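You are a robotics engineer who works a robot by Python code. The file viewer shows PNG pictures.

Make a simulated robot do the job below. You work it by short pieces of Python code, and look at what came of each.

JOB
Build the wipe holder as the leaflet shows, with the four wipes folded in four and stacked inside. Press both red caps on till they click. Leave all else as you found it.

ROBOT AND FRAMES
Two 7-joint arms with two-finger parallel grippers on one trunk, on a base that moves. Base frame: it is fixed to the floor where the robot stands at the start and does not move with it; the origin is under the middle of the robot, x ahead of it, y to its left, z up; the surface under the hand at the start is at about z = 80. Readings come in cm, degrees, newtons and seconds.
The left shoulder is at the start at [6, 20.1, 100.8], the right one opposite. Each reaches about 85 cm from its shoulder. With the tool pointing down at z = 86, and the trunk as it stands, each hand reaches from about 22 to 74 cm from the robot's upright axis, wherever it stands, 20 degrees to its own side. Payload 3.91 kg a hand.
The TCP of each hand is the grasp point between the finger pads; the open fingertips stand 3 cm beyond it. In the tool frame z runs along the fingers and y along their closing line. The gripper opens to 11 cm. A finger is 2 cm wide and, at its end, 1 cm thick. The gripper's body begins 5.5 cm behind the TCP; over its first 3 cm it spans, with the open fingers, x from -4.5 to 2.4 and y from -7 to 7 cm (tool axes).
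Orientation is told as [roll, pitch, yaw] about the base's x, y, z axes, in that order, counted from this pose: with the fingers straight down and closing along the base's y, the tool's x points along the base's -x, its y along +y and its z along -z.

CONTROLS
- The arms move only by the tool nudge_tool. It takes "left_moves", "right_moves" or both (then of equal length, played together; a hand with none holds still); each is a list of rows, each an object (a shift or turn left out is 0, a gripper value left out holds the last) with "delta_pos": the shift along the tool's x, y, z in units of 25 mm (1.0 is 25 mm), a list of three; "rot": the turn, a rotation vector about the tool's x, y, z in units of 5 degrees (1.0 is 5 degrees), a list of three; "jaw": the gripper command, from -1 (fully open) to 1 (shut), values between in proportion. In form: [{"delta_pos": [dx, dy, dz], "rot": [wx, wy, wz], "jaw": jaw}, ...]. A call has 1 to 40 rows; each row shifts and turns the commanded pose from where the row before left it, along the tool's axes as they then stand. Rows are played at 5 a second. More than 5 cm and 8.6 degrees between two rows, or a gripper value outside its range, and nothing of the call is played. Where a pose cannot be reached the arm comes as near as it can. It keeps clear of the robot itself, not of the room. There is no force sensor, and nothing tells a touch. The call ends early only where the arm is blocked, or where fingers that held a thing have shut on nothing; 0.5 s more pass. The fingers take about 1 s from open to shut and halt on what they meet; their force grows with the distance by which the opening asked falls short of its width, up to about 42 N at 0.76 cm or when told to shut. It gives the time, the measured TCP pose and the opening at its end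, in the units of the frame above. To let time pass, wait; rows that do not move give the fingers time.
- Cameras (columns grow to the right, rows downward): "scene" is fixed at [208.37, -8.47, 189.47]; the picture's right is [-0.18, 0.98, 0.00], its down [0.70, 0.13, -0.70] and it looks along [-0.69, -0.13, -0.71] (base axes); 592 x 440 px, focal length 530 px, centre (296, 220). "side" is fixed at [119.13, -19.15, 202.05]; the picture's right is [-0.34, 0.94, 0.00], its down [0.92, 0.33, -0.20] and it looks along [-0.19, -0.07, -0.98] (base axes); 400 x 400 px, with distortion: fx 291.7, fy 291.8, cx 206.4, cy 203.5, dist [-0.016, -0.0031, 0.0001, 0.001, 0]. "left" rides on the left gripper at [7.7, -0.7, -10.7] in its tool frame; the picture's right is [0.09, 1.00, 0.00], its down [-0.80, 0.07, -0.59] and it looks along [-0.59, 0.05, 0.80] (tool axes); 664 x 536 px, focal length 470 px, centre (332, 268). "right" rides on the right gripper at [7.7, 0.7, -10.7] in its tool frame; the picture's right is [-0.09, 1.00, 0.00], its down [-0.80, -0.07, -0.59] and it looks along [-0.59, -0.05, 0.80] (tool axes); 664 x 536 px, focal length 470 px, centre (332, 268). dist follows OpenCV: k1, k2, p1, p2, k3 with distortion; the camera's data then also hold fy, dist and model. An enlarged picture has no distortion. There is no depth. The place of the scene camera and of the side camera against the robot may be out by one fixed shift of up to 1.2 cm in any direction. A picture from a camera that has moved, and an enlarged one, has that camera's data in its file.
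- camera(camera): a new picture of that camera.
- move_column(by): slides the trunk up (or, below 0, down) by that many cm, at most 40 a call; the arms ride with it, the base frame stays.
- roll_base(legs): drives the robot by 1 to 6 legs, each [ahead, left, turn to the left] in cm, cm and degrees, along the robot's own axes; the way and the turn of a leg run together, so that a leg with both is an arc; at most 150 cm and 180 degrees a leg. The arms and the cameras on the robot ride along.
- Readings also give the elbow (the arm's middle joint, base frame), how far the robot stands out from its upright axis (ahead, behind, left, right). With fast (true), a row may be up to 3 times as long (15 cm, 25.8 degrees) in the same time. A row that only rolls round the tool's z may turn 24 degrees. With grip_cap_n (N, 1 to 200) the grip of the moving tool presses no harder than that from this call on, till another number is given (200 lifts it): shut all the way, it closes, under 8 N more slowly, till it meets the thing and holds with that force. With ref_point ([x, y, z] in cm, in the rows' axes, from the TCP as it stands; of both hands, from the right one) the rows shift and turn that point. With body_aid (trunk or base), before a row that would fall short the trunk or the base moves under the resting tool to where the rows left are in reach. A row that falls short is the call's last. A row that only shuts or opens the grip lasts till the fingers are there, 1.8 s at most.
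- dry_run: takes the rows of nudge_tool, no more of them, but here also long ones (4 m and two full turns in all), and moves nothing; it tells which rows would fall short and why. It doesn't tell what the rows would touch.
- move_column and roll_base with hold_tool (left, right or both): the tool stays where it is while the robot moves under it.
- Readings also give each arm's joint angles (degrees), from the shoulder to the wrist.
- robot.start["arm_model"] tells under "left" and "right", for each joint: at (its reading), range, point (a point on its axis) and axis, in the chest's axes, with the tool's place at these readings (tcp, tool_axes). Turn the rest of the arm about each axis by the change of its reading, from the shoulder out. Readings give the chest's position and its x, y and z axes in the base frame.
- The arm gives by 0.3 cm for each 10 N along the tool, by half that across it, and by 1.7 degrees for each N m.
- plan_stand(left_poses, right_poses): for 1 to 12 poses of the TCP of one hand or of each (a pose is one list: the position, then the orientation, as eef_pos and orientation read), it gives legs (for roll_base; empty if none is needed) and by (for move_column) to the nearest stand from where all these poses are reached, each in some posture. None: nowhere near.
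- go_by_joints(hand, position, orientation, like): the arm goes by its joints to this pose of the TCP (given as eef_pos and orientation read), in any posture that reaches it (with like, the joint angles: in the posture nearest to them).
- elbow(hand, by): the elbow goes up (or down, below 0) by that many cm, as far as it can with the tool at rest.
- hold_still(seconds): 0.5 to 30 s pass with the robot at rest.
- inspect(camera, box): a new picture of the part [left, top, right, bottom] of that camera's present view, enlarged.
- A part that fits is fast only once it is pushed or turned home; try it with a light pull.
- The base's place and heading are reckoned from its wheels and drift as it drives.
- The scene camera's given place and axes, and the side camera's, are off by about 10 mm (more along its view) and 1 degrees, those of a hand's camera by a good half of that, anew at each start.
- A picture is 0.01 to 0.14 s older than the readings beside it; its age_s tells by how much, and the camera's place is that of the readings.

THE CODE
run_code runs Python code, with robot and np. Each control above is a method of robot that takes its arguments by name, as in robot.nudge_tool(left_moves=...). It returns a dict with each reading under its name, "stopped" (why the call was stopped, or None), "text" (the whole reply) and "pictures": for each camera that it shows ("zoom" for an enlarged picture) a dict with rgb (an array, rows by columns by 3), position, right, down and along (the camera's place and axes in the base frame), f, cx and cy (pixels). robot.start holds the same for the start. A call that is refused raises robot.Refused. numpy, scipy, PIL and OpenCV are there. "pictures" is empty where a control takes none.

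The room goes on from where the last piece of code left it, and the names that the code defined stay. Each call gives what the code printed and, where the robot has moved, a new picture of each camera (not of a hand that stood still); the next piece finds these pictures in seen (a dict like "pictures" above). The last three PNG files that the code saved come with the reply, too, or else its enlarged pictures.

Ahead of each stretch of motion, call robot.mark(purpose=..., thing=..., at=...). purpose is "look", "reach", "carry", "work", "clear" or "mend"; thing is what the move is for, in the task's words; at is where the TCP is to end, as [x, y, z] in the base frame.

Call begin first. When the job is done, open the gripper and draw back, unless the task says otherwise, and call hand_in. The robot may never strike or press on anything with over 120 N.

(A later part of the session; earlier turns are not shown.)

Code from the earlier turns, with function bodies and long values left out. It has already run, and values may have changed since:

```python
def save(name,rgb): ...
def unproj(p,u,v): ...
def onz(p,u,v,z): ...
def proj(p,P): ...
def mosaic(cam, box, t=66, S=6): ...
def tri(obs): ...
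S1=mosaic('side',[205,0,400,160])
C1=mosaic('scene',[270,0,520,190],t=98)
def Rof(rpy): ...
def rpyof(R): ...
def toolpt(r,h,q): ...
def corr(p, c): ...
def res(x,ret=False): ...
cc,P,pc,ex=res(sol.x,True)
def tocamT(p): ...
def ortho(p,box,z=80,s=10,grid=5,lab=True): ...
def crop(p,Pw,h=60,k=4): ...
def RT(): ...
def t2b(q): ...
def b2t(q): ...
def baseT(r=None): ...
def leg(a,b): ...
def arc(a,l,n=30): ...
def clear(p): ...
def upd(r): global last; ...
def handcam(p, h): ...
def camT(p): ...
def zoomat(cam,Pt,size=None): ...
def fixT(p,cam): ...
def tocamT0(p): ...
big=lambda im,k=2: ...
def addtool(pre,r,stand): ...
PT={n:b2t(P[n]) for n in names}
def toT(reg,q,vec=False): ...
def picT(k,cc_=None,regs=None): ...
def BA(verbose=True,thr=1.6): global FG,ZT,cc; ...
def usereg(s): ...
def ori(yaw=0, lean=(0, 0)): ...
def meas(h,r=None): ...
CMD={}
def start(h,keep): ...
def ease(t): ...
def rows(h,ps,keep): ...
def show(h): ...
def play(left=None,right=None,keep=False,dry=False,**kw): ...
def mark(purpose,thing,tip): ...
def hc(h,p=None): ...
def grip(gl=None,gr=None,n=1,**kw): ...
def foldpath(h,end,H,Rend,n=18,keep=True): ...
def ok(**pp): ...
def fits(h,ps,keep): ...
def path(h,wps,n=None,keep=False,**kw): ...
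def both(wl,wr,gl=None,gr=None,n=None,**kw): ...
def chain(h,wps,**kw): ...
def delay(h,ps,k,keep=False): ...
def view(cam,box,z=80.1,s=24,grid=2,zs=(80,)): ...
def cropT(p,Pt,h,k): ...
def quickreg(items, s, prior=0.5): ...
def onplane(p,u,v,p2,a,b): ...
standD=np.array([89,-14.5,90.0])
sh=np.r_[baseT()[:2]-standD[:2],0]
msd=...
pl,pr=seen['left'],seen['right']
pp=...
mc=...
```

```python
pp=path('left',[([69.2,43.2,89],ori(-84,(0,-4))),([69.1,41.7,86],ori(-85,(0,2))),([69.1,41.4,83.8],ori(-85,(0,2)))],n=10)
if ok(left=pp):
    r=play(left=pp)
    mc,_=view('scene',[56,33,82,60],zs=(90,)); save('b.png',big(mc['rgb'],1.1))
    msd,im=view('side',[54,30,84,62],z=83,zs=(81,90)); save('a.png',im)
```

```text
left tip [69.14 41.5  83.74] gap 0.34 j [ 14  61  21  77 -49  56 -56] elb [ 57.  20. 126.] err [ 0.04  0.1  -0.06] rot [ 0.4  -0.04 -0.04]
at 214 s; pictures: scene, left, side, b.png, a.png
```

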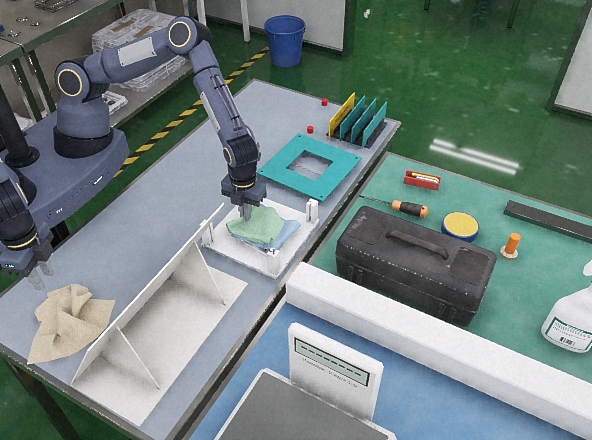

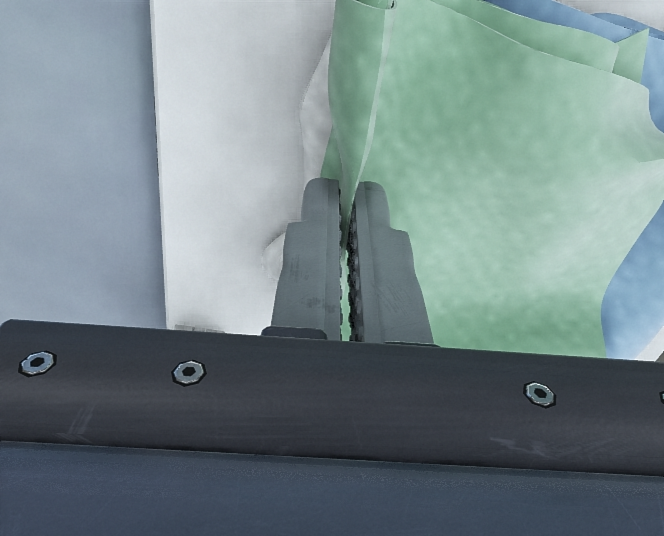

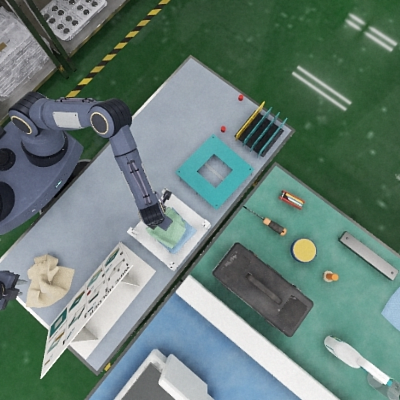

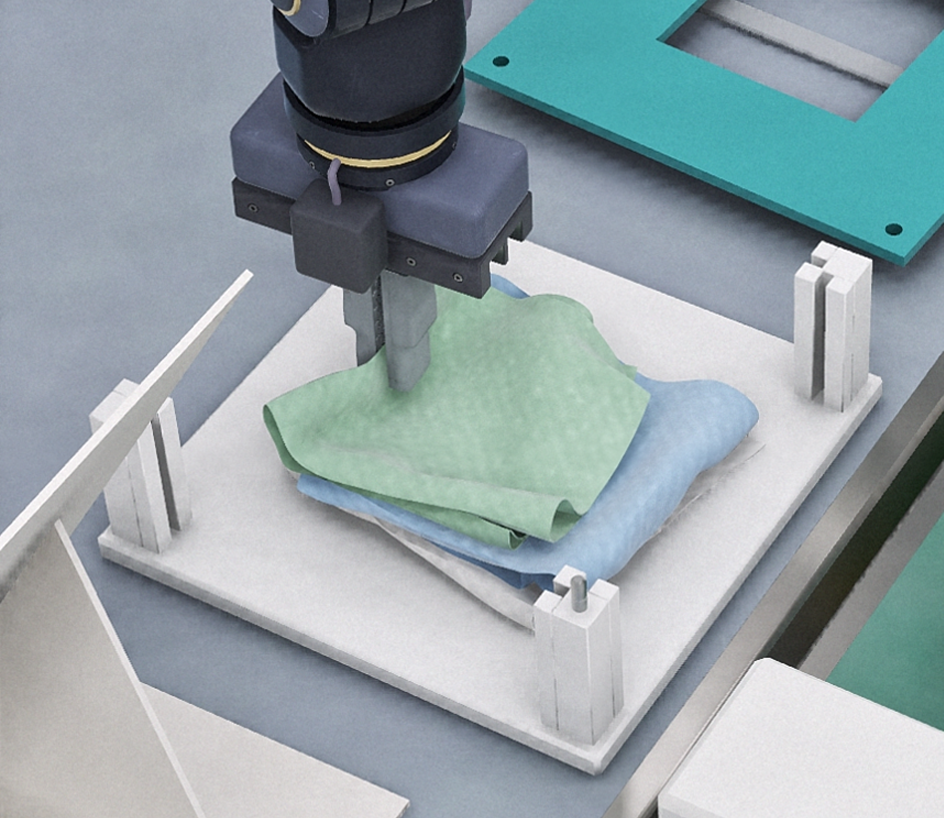

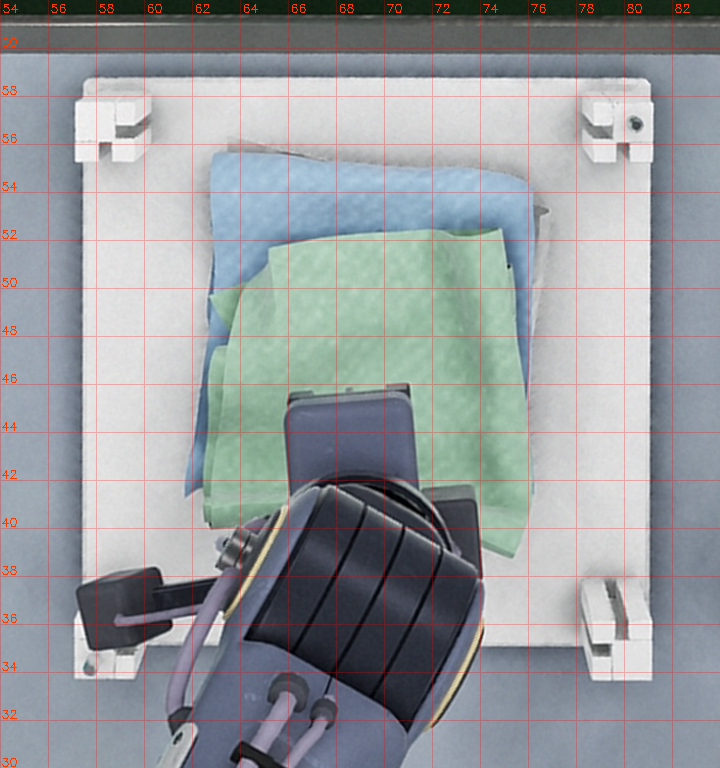

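```python
r=play(left=path('left',[([69.1,42.4,83.9],ori(-84))],n=3))
mark('clear','green wipe',[69.1,39,88])
r=grip(gl=2.9)
E1=PT['e1'].copy(); E2=PT['e2'].copy(); print(E1,E2)
tL=np.array([E1[0]+1.6*0.89+1.9*0.45,E1[1]+1.6*0.45-1.9*0.89,79.85]); tR=np.array([E2[0]-1.6*0.6-2.0*0.8,E2[1]+1.6*0.8-2.0*0.6,79.82])
RL=ori(-63); RR_=ori(37); print(tL,tR)
r=play(left=path('left',[([69.1,39.8,84.4],ori(-84,(0,-5))),([69.1,39,88],ori(-84,(0,-5)))],n=7))
mark('reach','beige wipe',tL)
pp=both([([71,33,95],ori(-80)),([90,22,94],ori(-70)),(tL+[-1,-0.5,7],RL),(tL+[0,0,3],RL)],[(tR+[0,0,8],RR_),(tR+[0,0,3],RR_)],n=20)
if ok(**pp):
    r=play(**pp)
    mc,_=view('scene',[56,33,82,60],zs=(90,)); save('b.png',big(mc['rgb'],1.1))
    msd,im=view('side',[54,30,84,62],z=83,zs=(81,90)); save('a.png',im)
```

```text
left tip [69.11 42.4  83.95] gap 0.34 j [ 14  61  21  76 -49  54 -55] elb [ 57.  20. 126.] err [ 0.01 -0.    0.05] rot [-0.09 -0.11 -0.14]
left tip [69.05 42.35 83.97] gap 2.93 j [ 14  61  21  76 -49  54 -55] elb [ 57.  20. 126.] err [-0.05 -0.05  0.07] rot [-0.19 -0.12 -0.14]
[106.15  26.91  80.21] [129.01  21.71  80.27]
[108.43  25.94  79.85] [126.45  21.79  79.82]
left tip [69.22 39.04 88.  ] gap 2.93 j [ 14  50  20  91 -51  47 -48] elb [ 56.  16. 131.] err [0.12 0.04 0.  ] rot [ 0.15 -0.16  0.08]
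left tip [108.33  25.95  82.77] gap 2.93 j [-34  79  19  72 -45  53  11] elb [ 84.  19. 125.] err [-0.1   0.01 -0.08] rot [-0.18  0.13  0.06]
right tip [126.45  21.75  82.81] gap 2.87 j [  4  42 -34 114  14  19 -79] elb [119.  14. 136.] err [ 0.   -0.04 -0.01] rot [-0.28  0.04 -0.04]
at 223 s; pictures: scene, right, left, side, b.png, a.png
```

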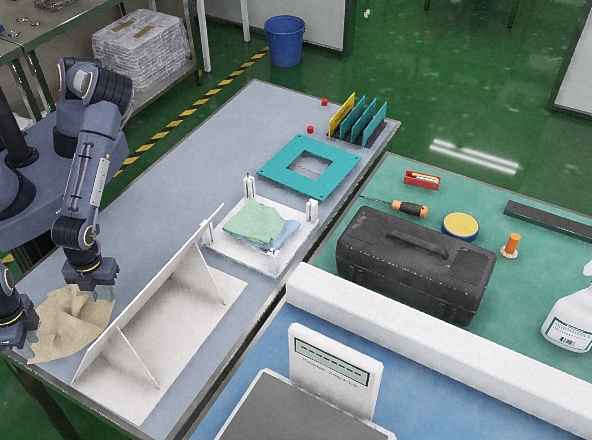

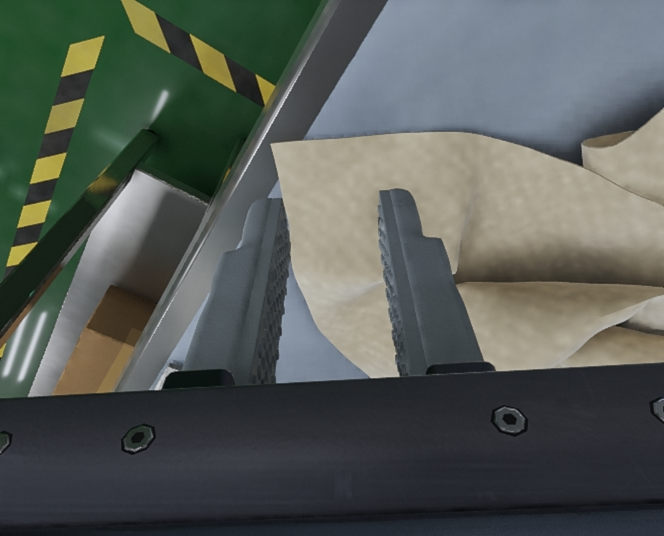

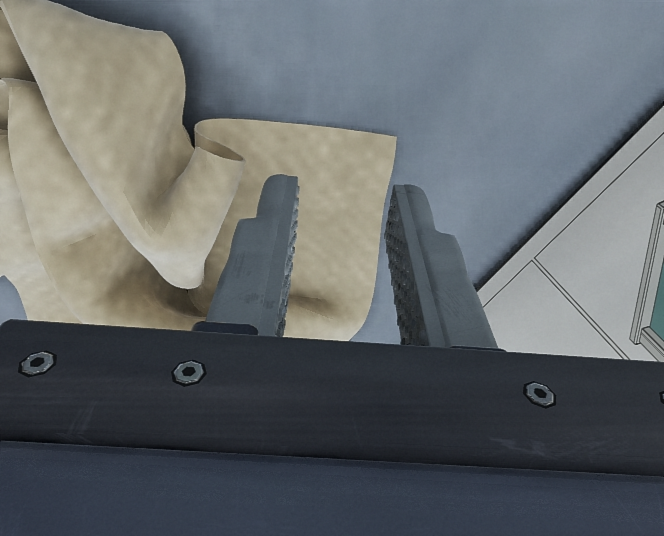

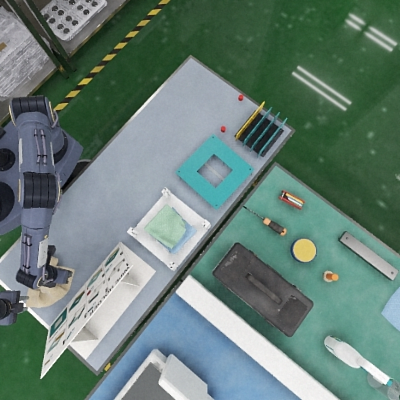

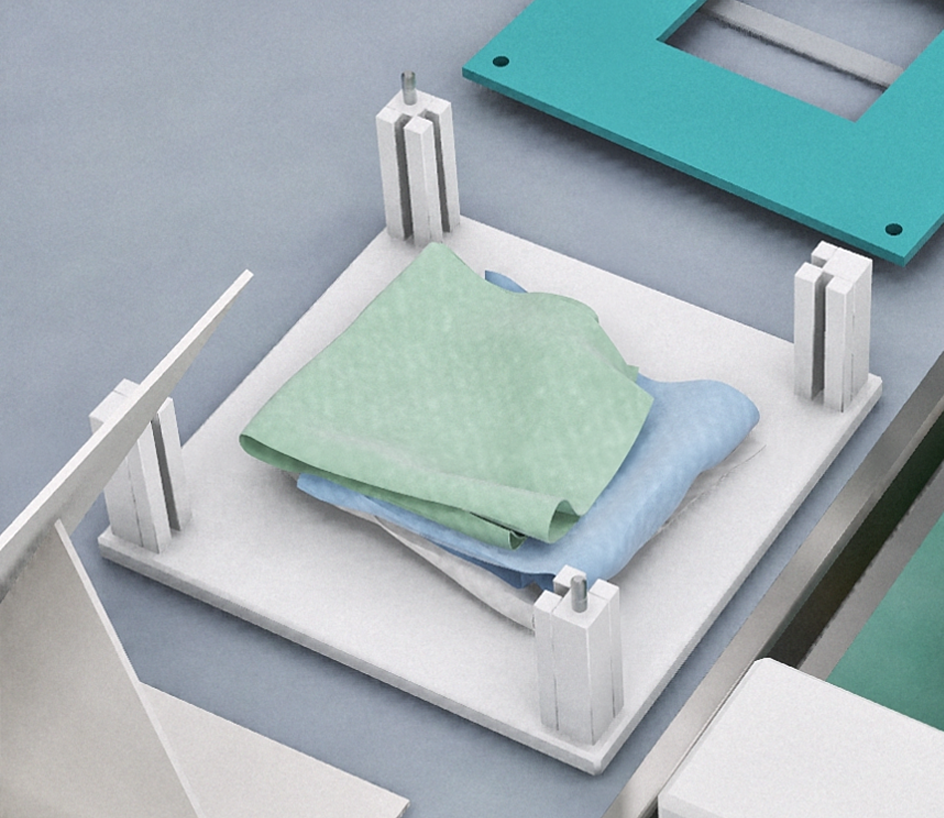

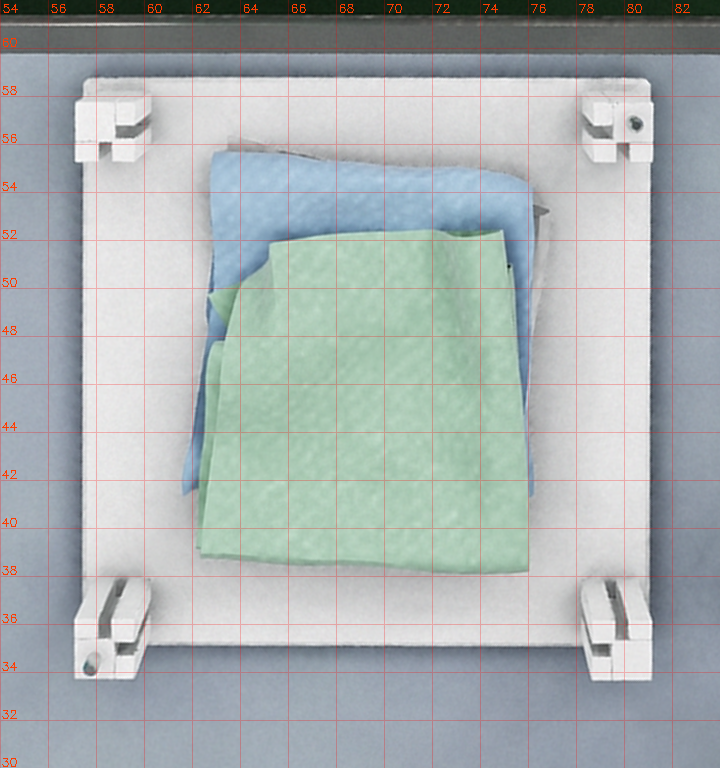

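```python
e1=onz(hc('left'),397,137,80.15); e2=onz(hc('right'),272,144,80.2); print(e1,e2)
tL[:2]+=(e1-E1)[:2]; tR[:2]+=(e2-E2)[:2]
r=play(**both([(tL,RL)],[(tR,RR_)],n=5))
r=grip(0,0)
```

```text
[106.16  26.84  80.15] [128.99  21.61  80.2 ]
left tip [108.47  25.86  80.12] gap 2.93 j [-34  83  18  71 -46  51  12] elb [ 85.  19. 123.] err [ 0.03 -0.01  0.27] rot [-0.13  0.04  0.06]
right tip [126.38  21.79  80.1 ] gap 2.87 j [  8  46 -30 114  15  15 -80] elb [121.  15. 134.] err [-0.05  0.1   0.28] rot [ 0.36  0.02 -0.04]
left tip [108.55  25.85  80.12] gap 0.18 j [-34  83  18  71 -45  51  12] elb [ 85.  19. 123.] err [ 0.11 -0.03  0.27] rot [-0.09 -0.05  0.16]
right tip [126.35  21.75  80.1 ] gap 0.22 j [  8  46 -30 113  15  15 -80] elb [121.  15. 134.] err [-0.09  0.07  0.28] rot [ 0.08  0.06 -0.04]
at 229 s; pictures: scene, right, left, side
```

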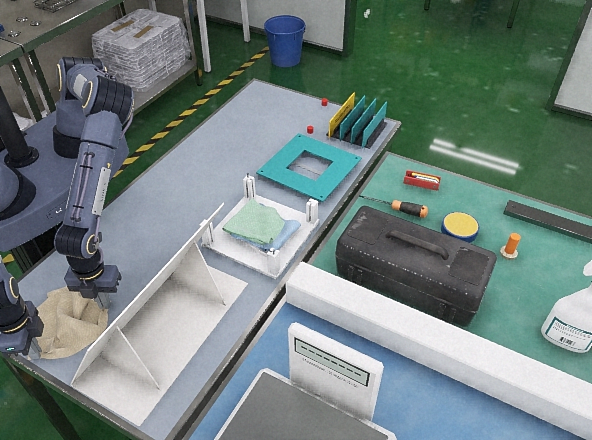

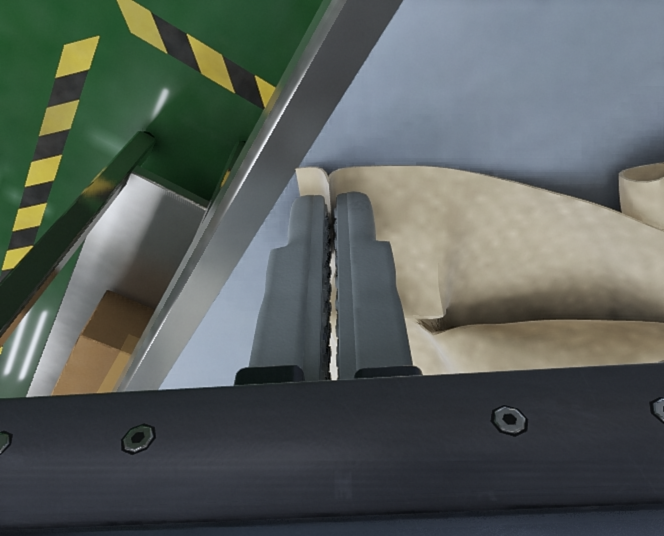

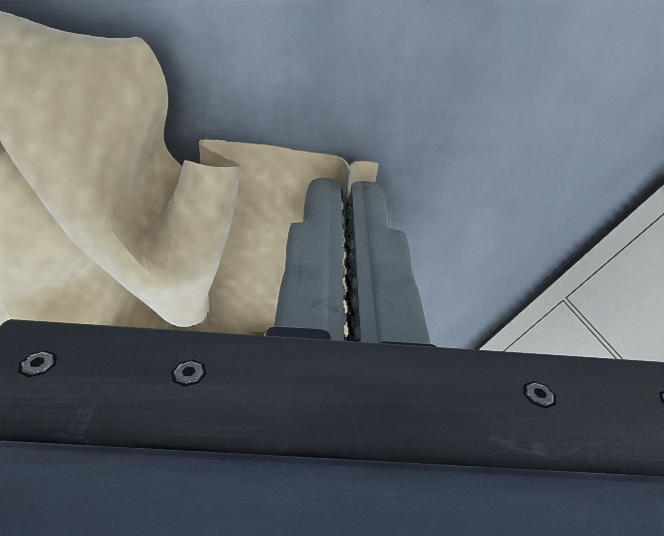

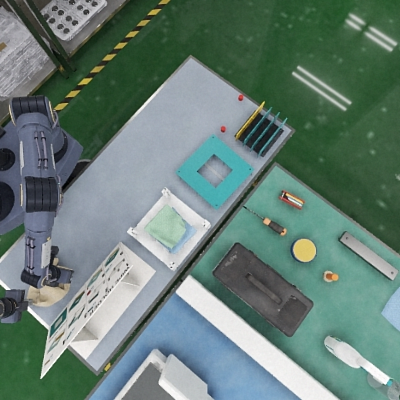

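```python
pp=both([([105,25,88],ori(-68)),([92,26,103],ori(-84)),([76.8,29.5,108.3],ori(-90))],
        [([125,22,88],ori(48)),([115.5,25,103],ori(78)),([101.2,29.5,108.3],ori(90))],n=22,keep=True)
print(len(pp['left']),np.round([np.linalg.norm(a[0]-b[0]) for a,b in zip(pp['left'],pp['right'])],1))
if ok(**pp,keep=True):
    mark('work','beige wipe',[76.8,29.5,108.3])
    r=play(**pp,keep=True)
    mc,_=view('scene',[72,22,106,34],zs=(112,)); save('b.png',big(mc['rgb'],1.0))
    msd,_=view('side',[72,22,106,34],zs=(112,)); save('a.png',big(msd['rgb'],1.0))
```

```text
22 [18.5 18.7 18.9 19.2 19.6 20.1 20.7 21.3 21.9 22.4 22.9 23.4 23.8 24.2 24.5 24.6 24.6 24.5 24.5 24.4 24.4 24.4]
left tip [ 76.91  29.48 108.31] gap 0.18 j [  5  27  34  97 -34  74 -50] elb [ 58.   6. 141.] err [ 0.11 -0.02  0.01] rot [-0.1   0.1  -0.14]
right tip [101.16  29.39 108.34] gap 0.22 j [-46  27 -34  97  -6  65 -73] elb [109.   2. 145.] err [-0.04 -0.11  0.04] rot [ 0.1  -0.2  -0.14]
at 235 s; pictures: scene, right, left, side, b.png, a.png
```

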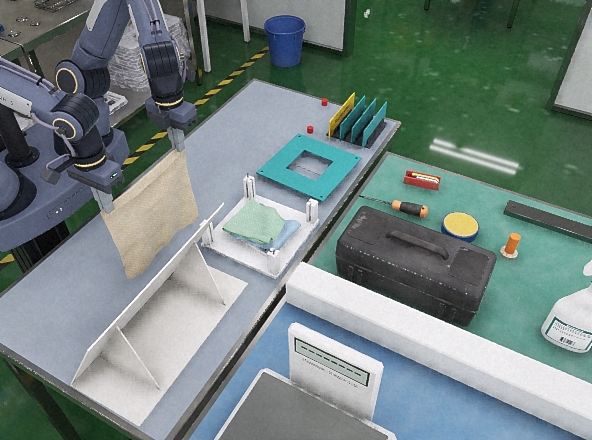

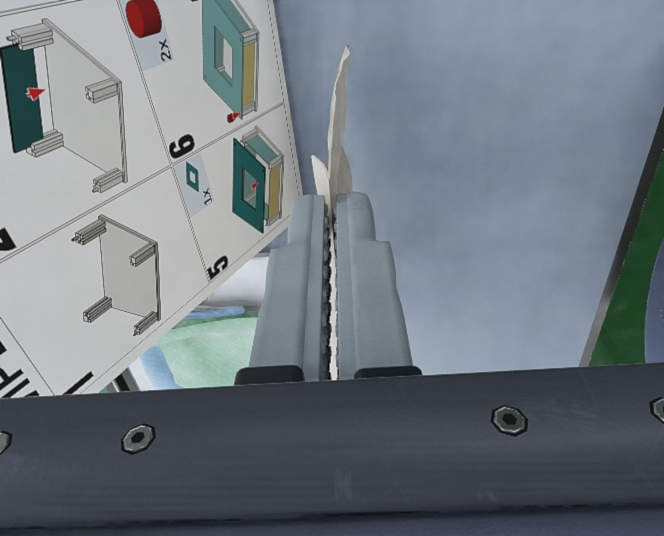

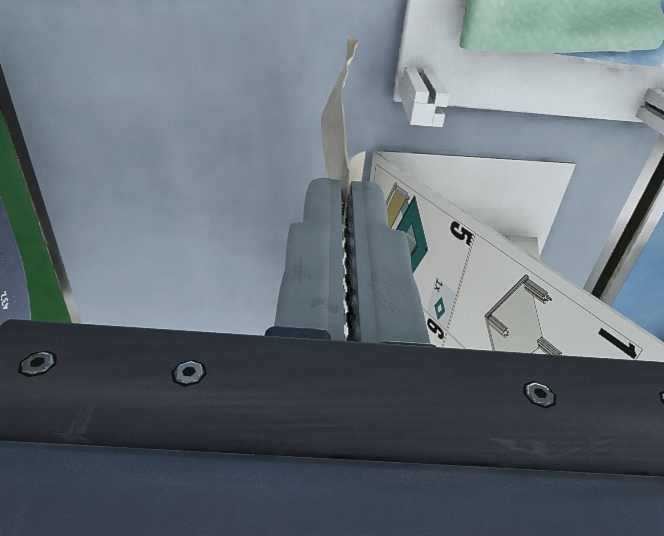

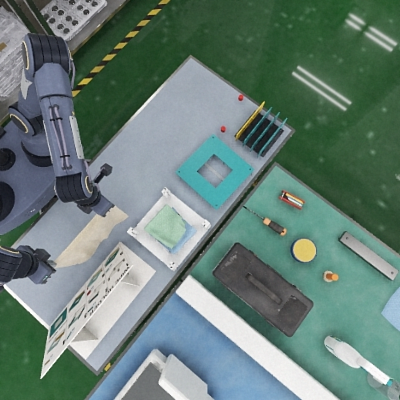

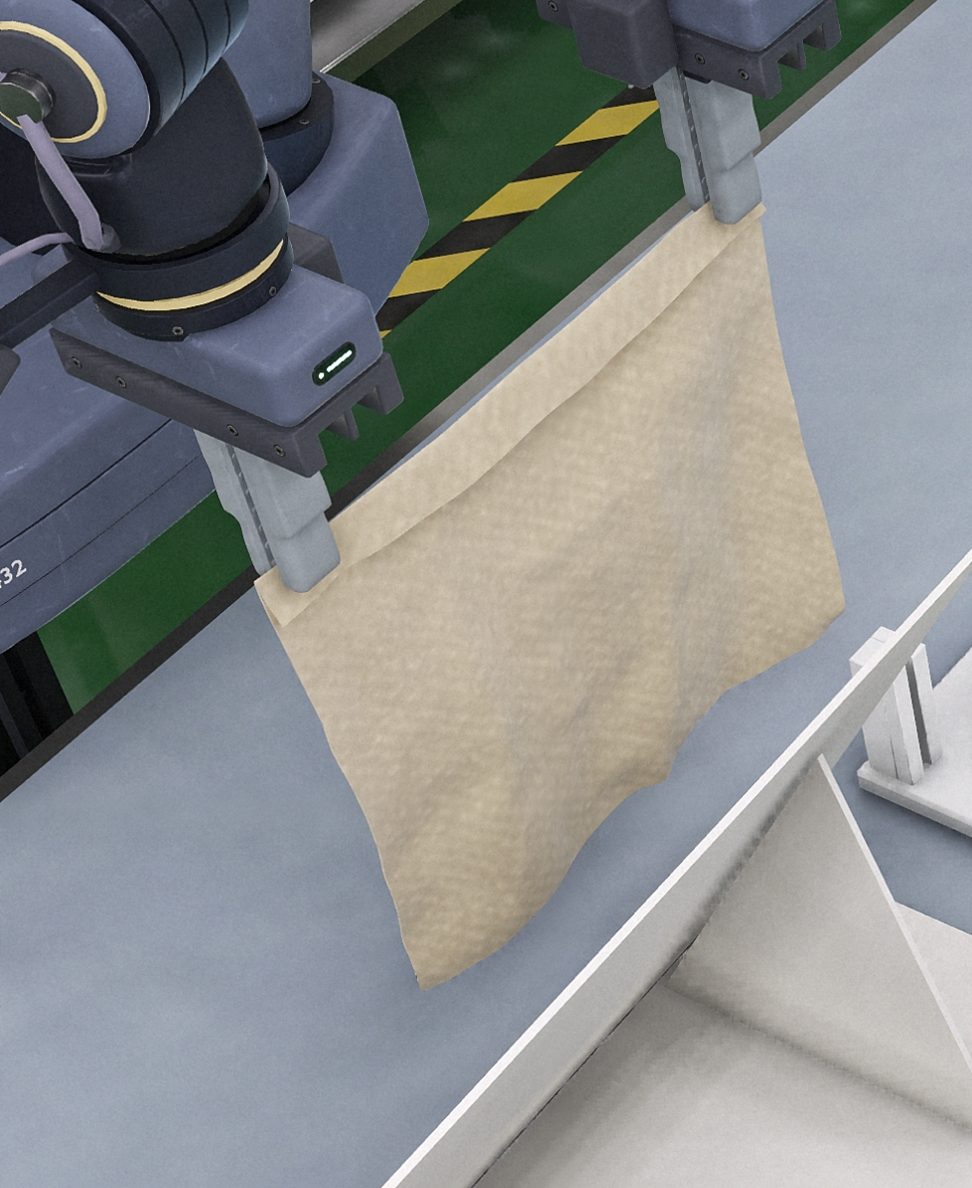

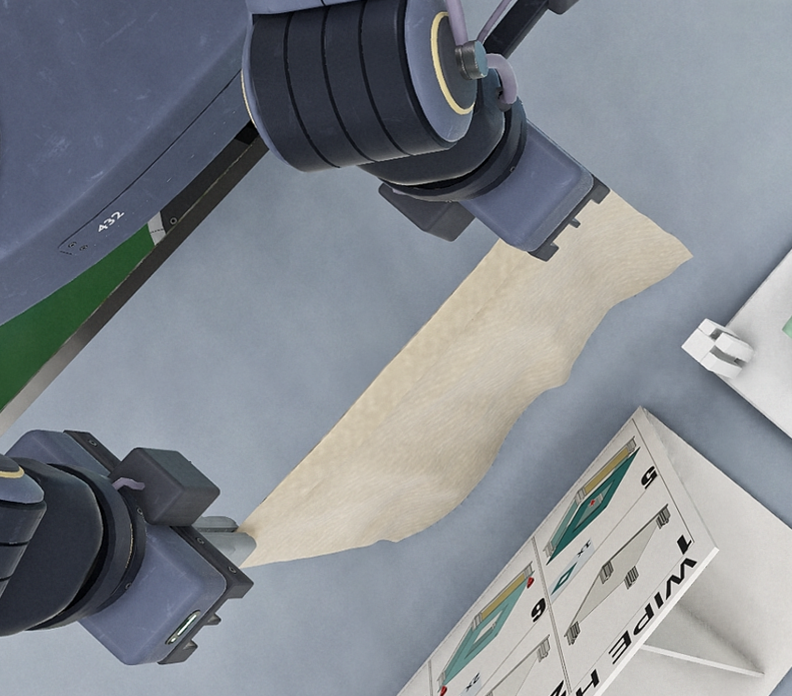

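```python
for nm,c,s in [('bl',(845,607),(692,257)),('br',(422,990),(395,541)),('mid',(667,778),(568,381))]:
    print(nm,tri([(mc,*c),(msd,*s)]))
wl=[([76.8,31.3,105.3],None),([76.8,28.3,103.2],None),([76.8,21.5,97.5],None),([76.8,14.3,89.5],None)]
wr=[(np.array(p)+[24.4,0,0],None) for p,_ in wl]
pp=both(wl,wr,n=18)
if ok(**pp):
    r=play(**pp)
    mc,_=view('scene',[72,10,106,34],zs=(92,)); save('b.png',big(mc['rgb'],1.0))
    msd,im=view('side',[70,8,108,36],zs=(90,)); save('a.png',im)
```

```text
bl (array([75.99, 30.99, 85.4 ]), np.float64(0.04129531823773719))
br (array([101.9 ,  28.41,  84.69]), np.float64(0.2282028629288117))
mid (array([87.44, 29.73, 84.22]), np.float64(0.02194563339248396))
left tip [76.82 14.37 89.44] gap 0.18 j [  0  35  20 136 -64  34 -12] elb [ 60.  11. 139.] err [ 0.02  0.07 -0.06] rot [0. 0. 0.]
right tip [101.18  14.38  89.49] gap 0.22 j [-46  38 -31 136  -3  17 -67] elb [104.   6. 143.] err [-0.02  0.08 -0.01] rot [0. 0. 0.]
at 239 s; pictures: scene, right, left, side, b.png, a.png
```

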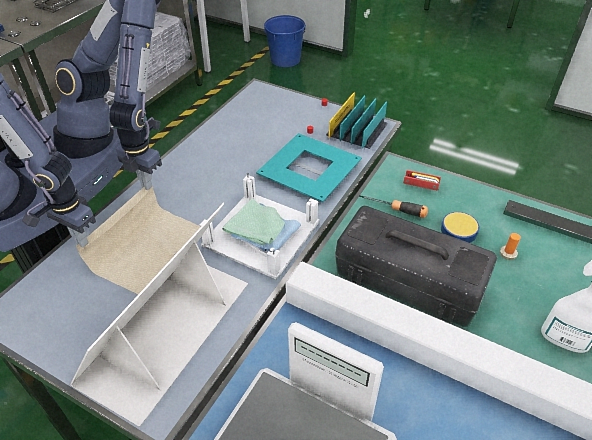

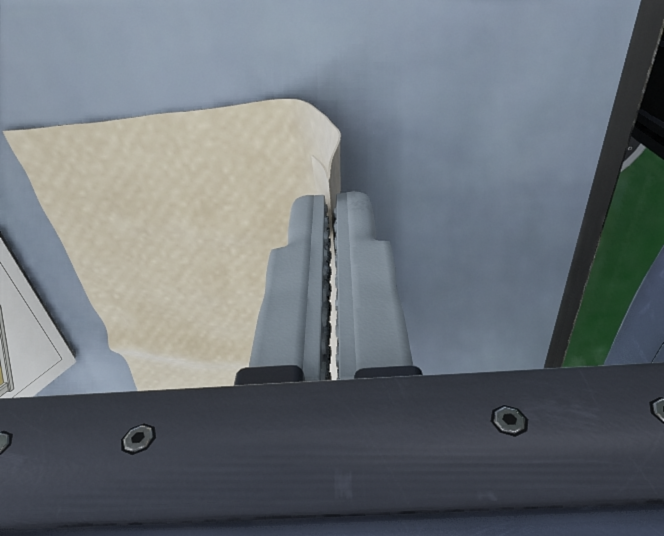

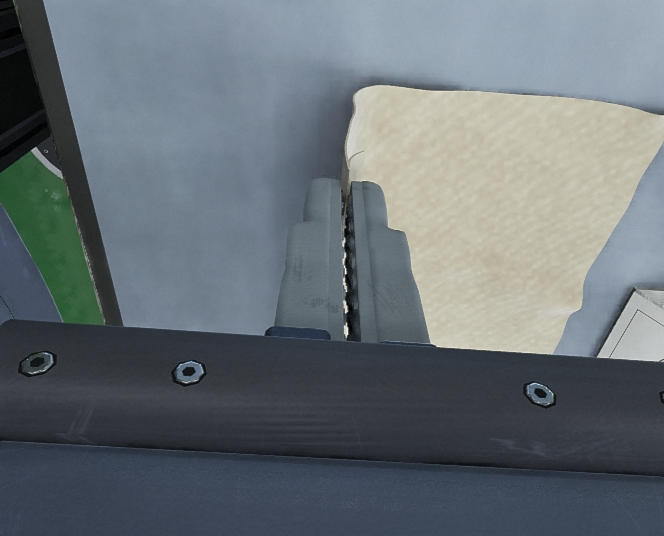

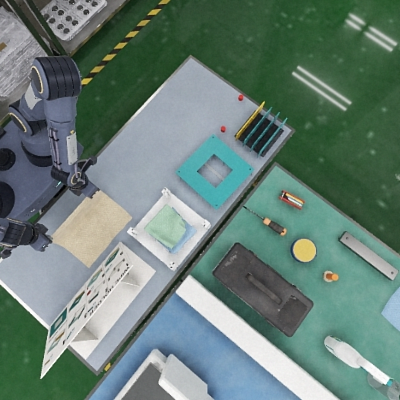

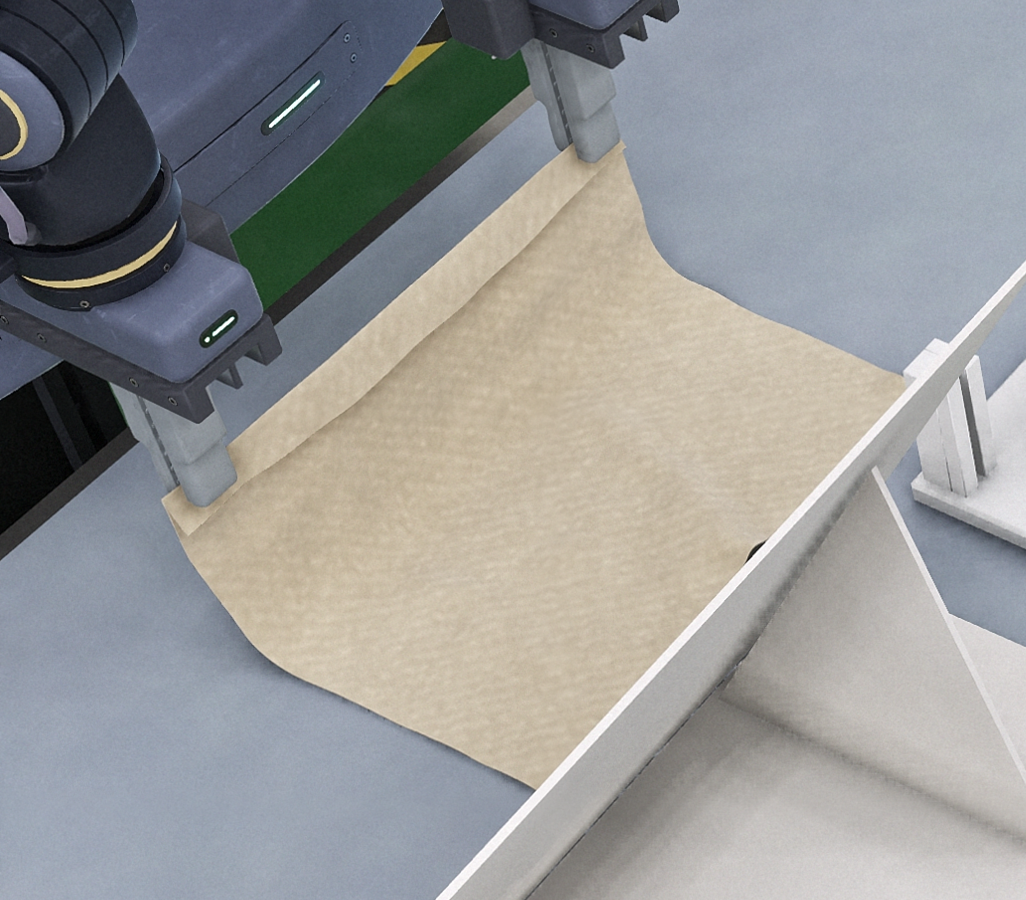

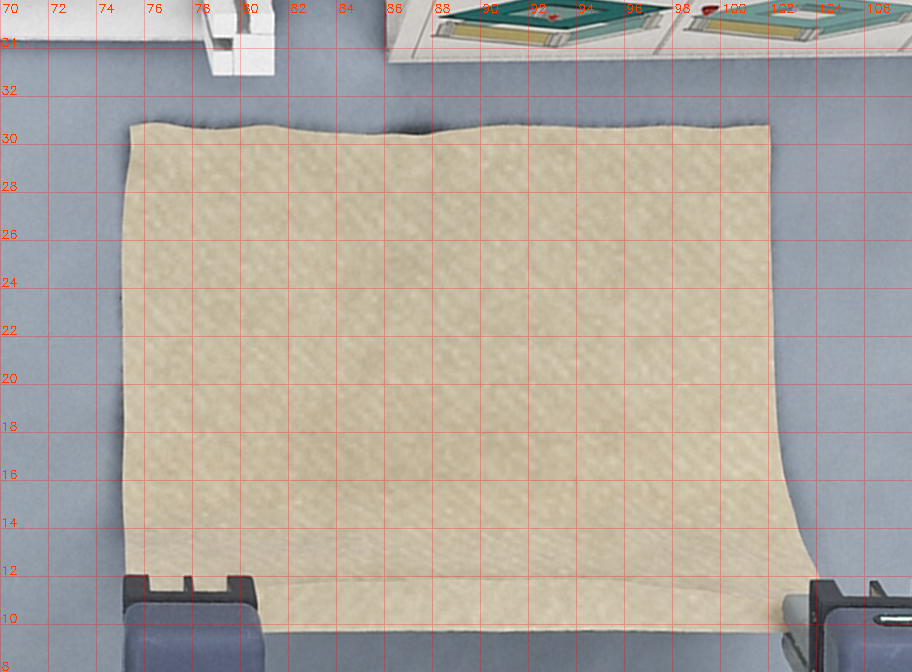

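```python
eL=np.array([76.6,27.0,80.75]); eR=np.array([101.0,27.0,80.6])
wl=[([76.7,17.6,89.6],None),([76.7,22.6,86.8],ori(-90,(-5,0))),([76.6,26,83.3],ori(-90,(-10,0))),(eL,ori(-90,(-11,0)))]
wr=[([101.1,17.6,89.6],None),([101.1,22.6,86.8],None),([101,26,83.2],None),(eR,None)]
pp=both(wl,wr,n=15)
if ok(**pp):
    r=play(**pp)
    mc,_=view('scene',[72,10,106,34],zs=(86,)); save('b.png',big(mc['rgb'],1.0))
    msd,im=view('side',[70,8,108,36],zs=(84,)); save('a.png',im)
```

```text
left tip [76.6  27.05 80.78] gap 0.18 j [ 16  54  19 112 -61  28 -37] elb [ 55.  18. 129.] err [0.   0.05 0.03] rot [ 0.29 -0.1   0.22]
right tip [100.95  27.05  80.6 ] gap 0.22 j [-27  58 -23 110  -1  18 -75] elb [103.  17. 134.] err [-0.05  0.05  0.  ] rot [0. 0. 0.]
at 242 s; pictures: scene, right, left, side, b.png, a.png
```

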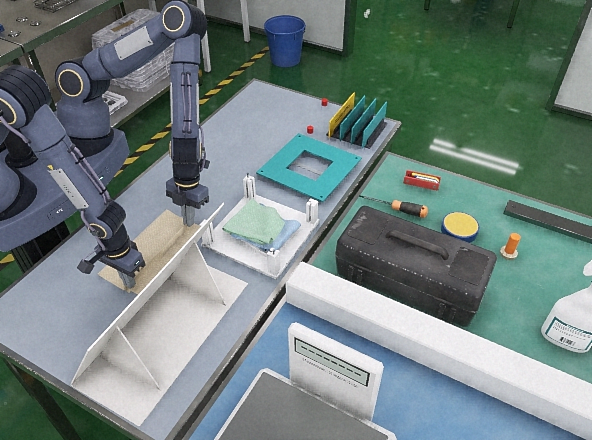

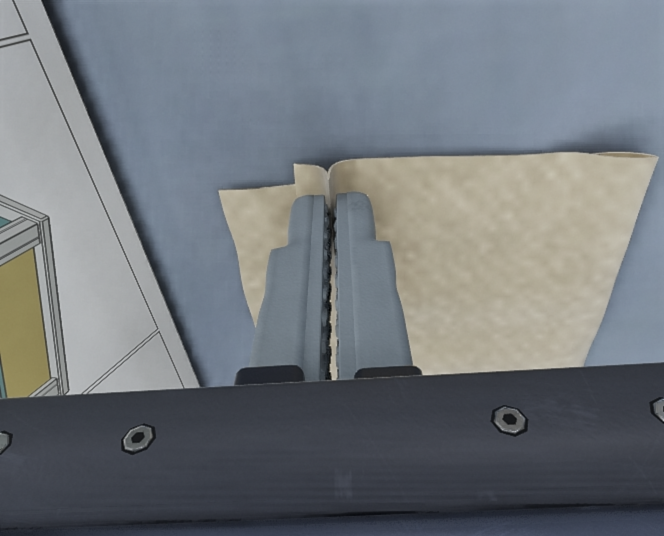

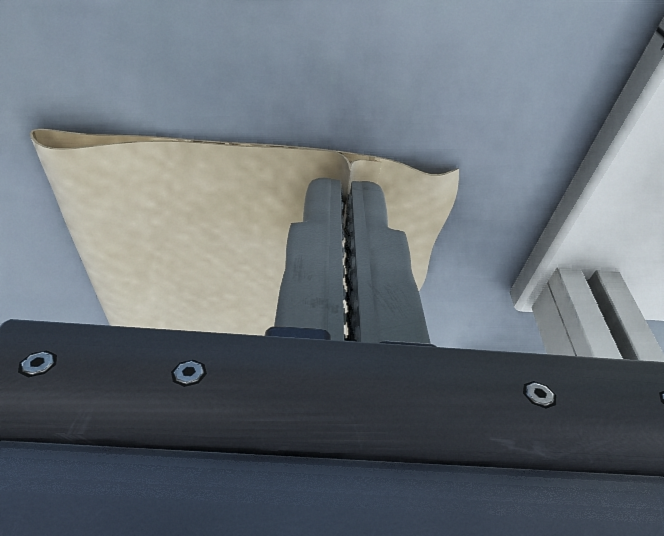

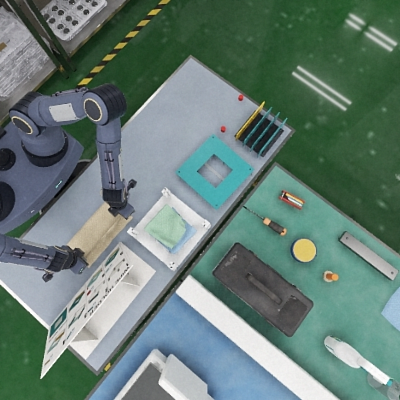

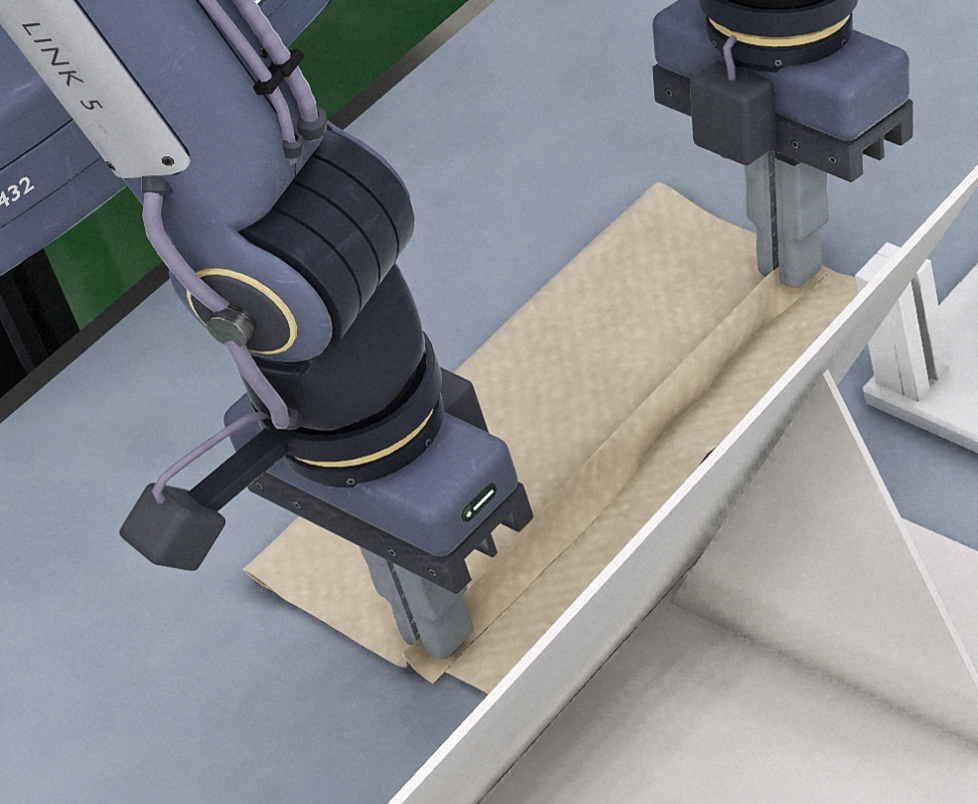

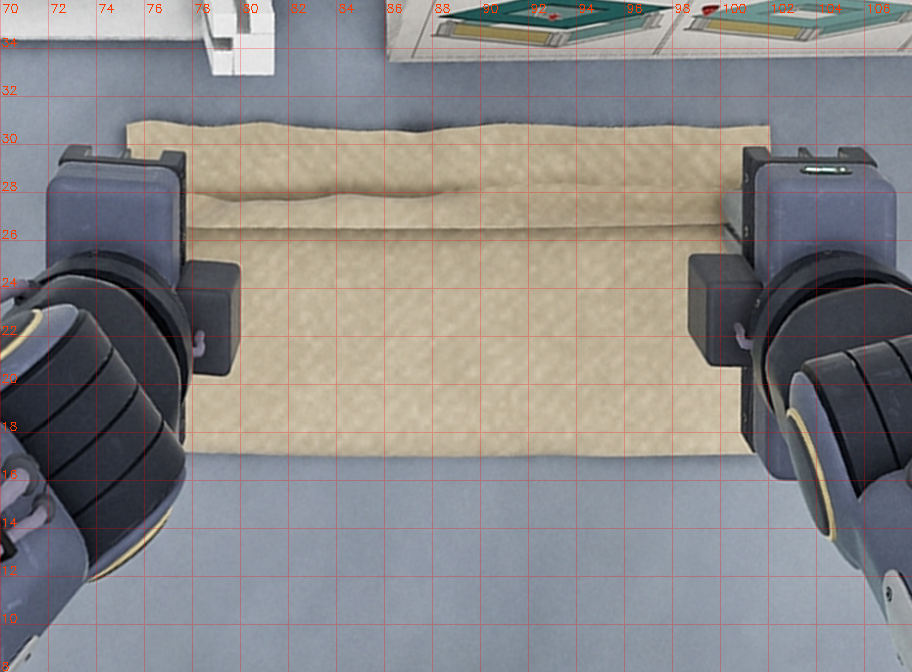

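```python
mark('clear','beige wipe',[76.6,28.4,84])
def spread(h,z,d,g):
    p,Rm=CMD[h]; p=np.r_[p[:2],z]; d=np.array(d,float)
    return [(p,Rm,0),(p,Rm,0),(p,Rm,g*0.5),(p+d*0.3,Rm,g*0.75),(p+d*0.65,Rm,g),(p+d,Rm,g),(p+d,Rm,g)]
r=play(left=spread('left',80.28,[0,1.35,0],2.7),right=spread('right',80.07,[0,1.35,0],2.7),keep=True)
r=play(**both([([76.6,28.4,83.5],None)],[([101,28.4,83.5],None)],n=4))
mc,_=view('scene',[72,10,106,34],zs=(86,)); save('b.png',big(mc['rgb'],1.0))
msd,im=view('side',[70,8,108,36],zs=(84,)); save('a.png',im)
```

```text
left tip [76.57 28.32 80.37] gap 2.66 j [ 16  56  20 108 -60  30 -39] elb [ 55.  18. 128.] err [-0.03 -0.03  0.09] rot [ 0.   -0.1   0.26]
right tip [100.97  28.32  80.16] gap 2.69 j [-25  60 -22 107  -1  19 -76] elb [104.  18. 133.] err [-0.03 -0.03  0.09] rot [0.2 0.1 0. ]
left tip [76.64 28.41 83.53] gap 2.66 j [ 17  52  23 110 -56  33 -41] elb [ 55.  17. 130.] err [0.04 0.01 0.03] rot [ 0.1   0.   -0.08]
right tip [100.97  28.39  83.45] gap 2.69 j [-28  54 -23 109  -2  23 -75] elb [104.  16. 136.] err [-0.03 -0.01 -0.05] rot [0.2 0.1 0. ]
at 245 s; pictures: scene, right, left, side, b.png, a.png
```

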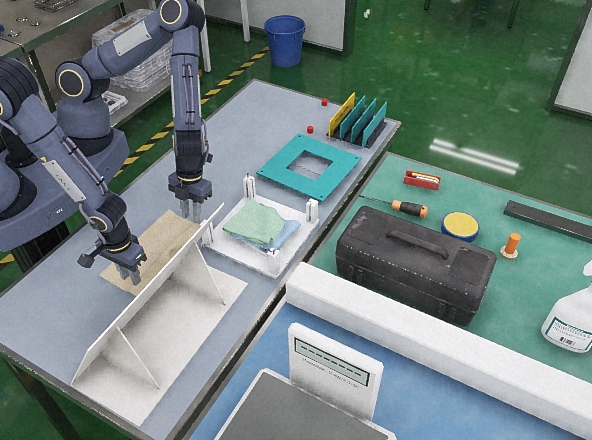

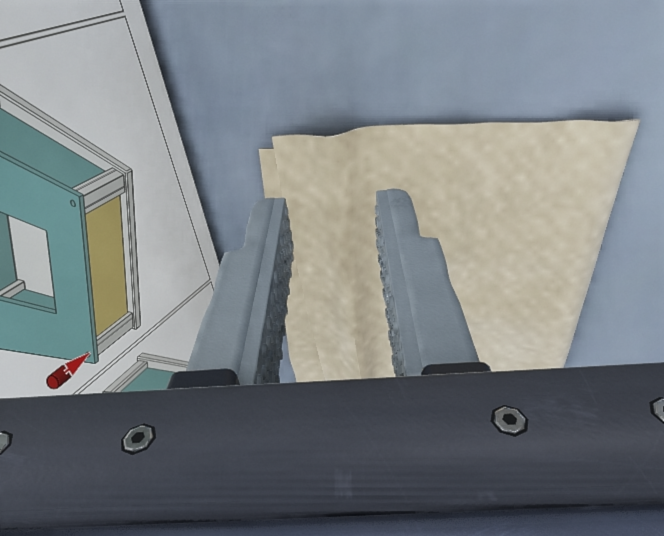

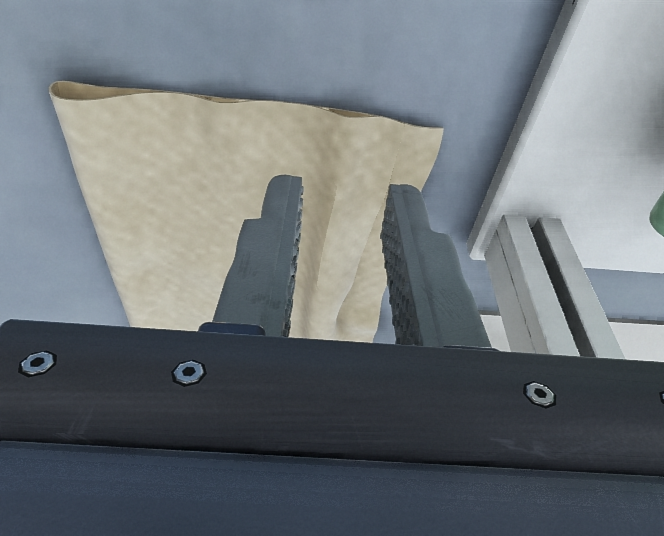

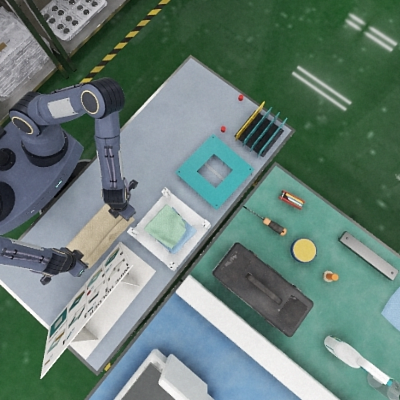

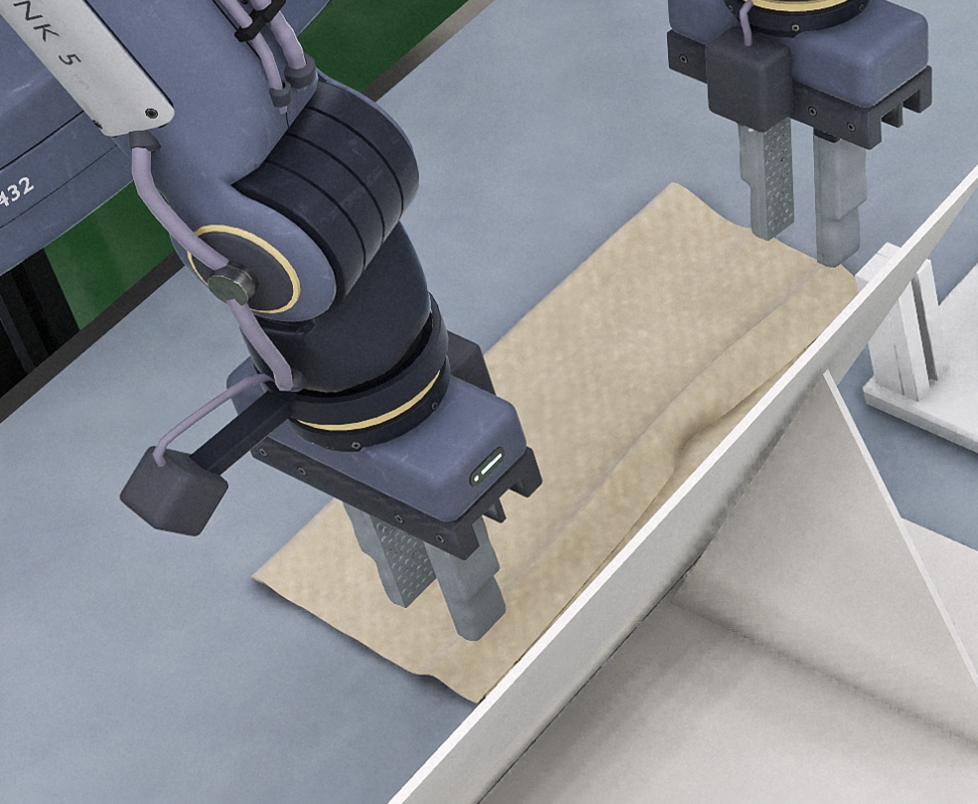

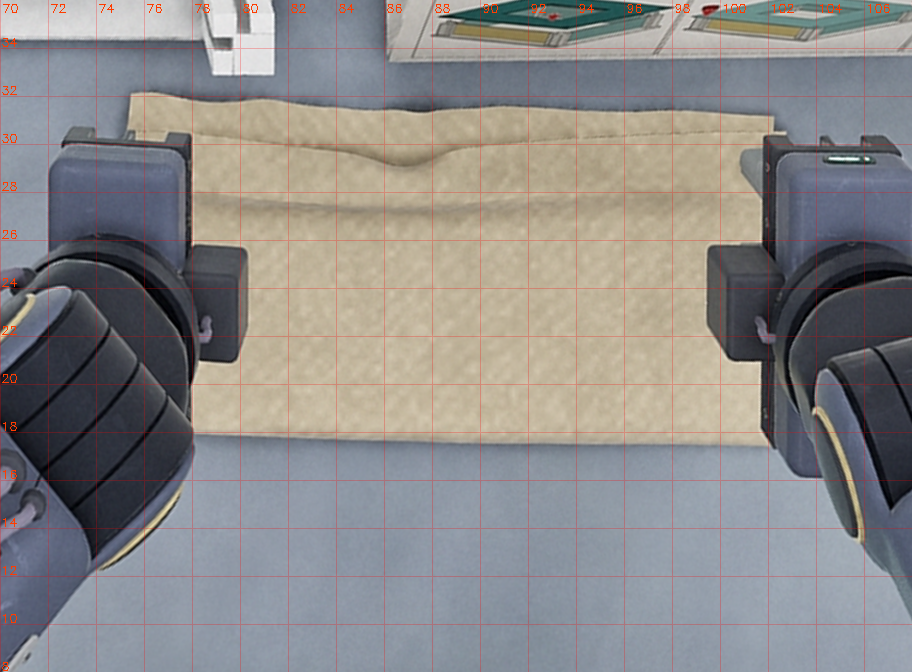

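```python
g3=np.array([88.9,24.5,79.82])
mark('reach','beige wipe',g3)
pp=both([([79,26,87],ori(-70,(-5,0))),(g3+[-1,0,6],ori(-10)),(g3+[0,0,3],ori(-1)),(g3,ori(-1))],[([106,24,90],ori(80)),([131,7,96],ori(20))],[(0.7,5.6)],None,n=20)
pp['left']=delay('left',pp['left'],2)
print(len(pp['left']))
if ok(left=pp['left'],right=pp['right']+[pp['right'][-1]]*2):
    r=play(**pp)
    r=grip(gl=0)
    msd,im=view('side',[70,8,108,36],zs=(84,)); save('a.png',im)
# where the column stands
def mir(p):
    q=dict(p); Mm=np.array([1,-1,1])
    for k in('position','right','down','along'): q[k]=np.array(p[k])*Mm
    return q
s1=corr(S1,cc['side']); c1=mir(corr(C1,cc['scene']))
for nm,a,b in [('bolt',(492,501),(862,871)),('screw',(452,415),(996,852)),('screw2',(411,433),(1011,889))]: print(nm,tri([(s1,*a),(c1,*b)]))
print(onz(s1,625,815,25),onz(s1,700,770,25))
```

```text
22
left tip [89.09 24.53 80.14] gap 5.54 j [-26  63  -1 105 -41  26  64] elb [ 76.  18. 132.] err [0.19 0.03 0.32] rot [ 0.1  -0.    0.06]
right tip [131.08   7.23  96.09] gap 2.69 j [-32  -1 -80 130 -24  38 -51] elb [121.  -9. 144.] err [0.08 0.23 0.09] rot [-0.13  0.06  0.36]
left tip [89.05 24.56 80.14] gap 0.28 j [-26  63  -1 105 -41  26  64] elb [ 76.  18. 132.] err [0.15 0.06 0.32] rot [ 0.3  -0.01  0.06]
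bolt (array([-9.6 , -8.66, 26.19]), np.float64(0.08766469925361568))
screw (array([-19.15, -18.04,  23.65]), np.float64(2.310852450178352))
screw2 (array([-18.94, -20.84,  19.6 ]), np.float64(1.3439087538581422))
[20.44 16.06 25.  ] [12.58 22.23 25.  ]
at 256 s; pictures: scene, right, left, side, a.png
```

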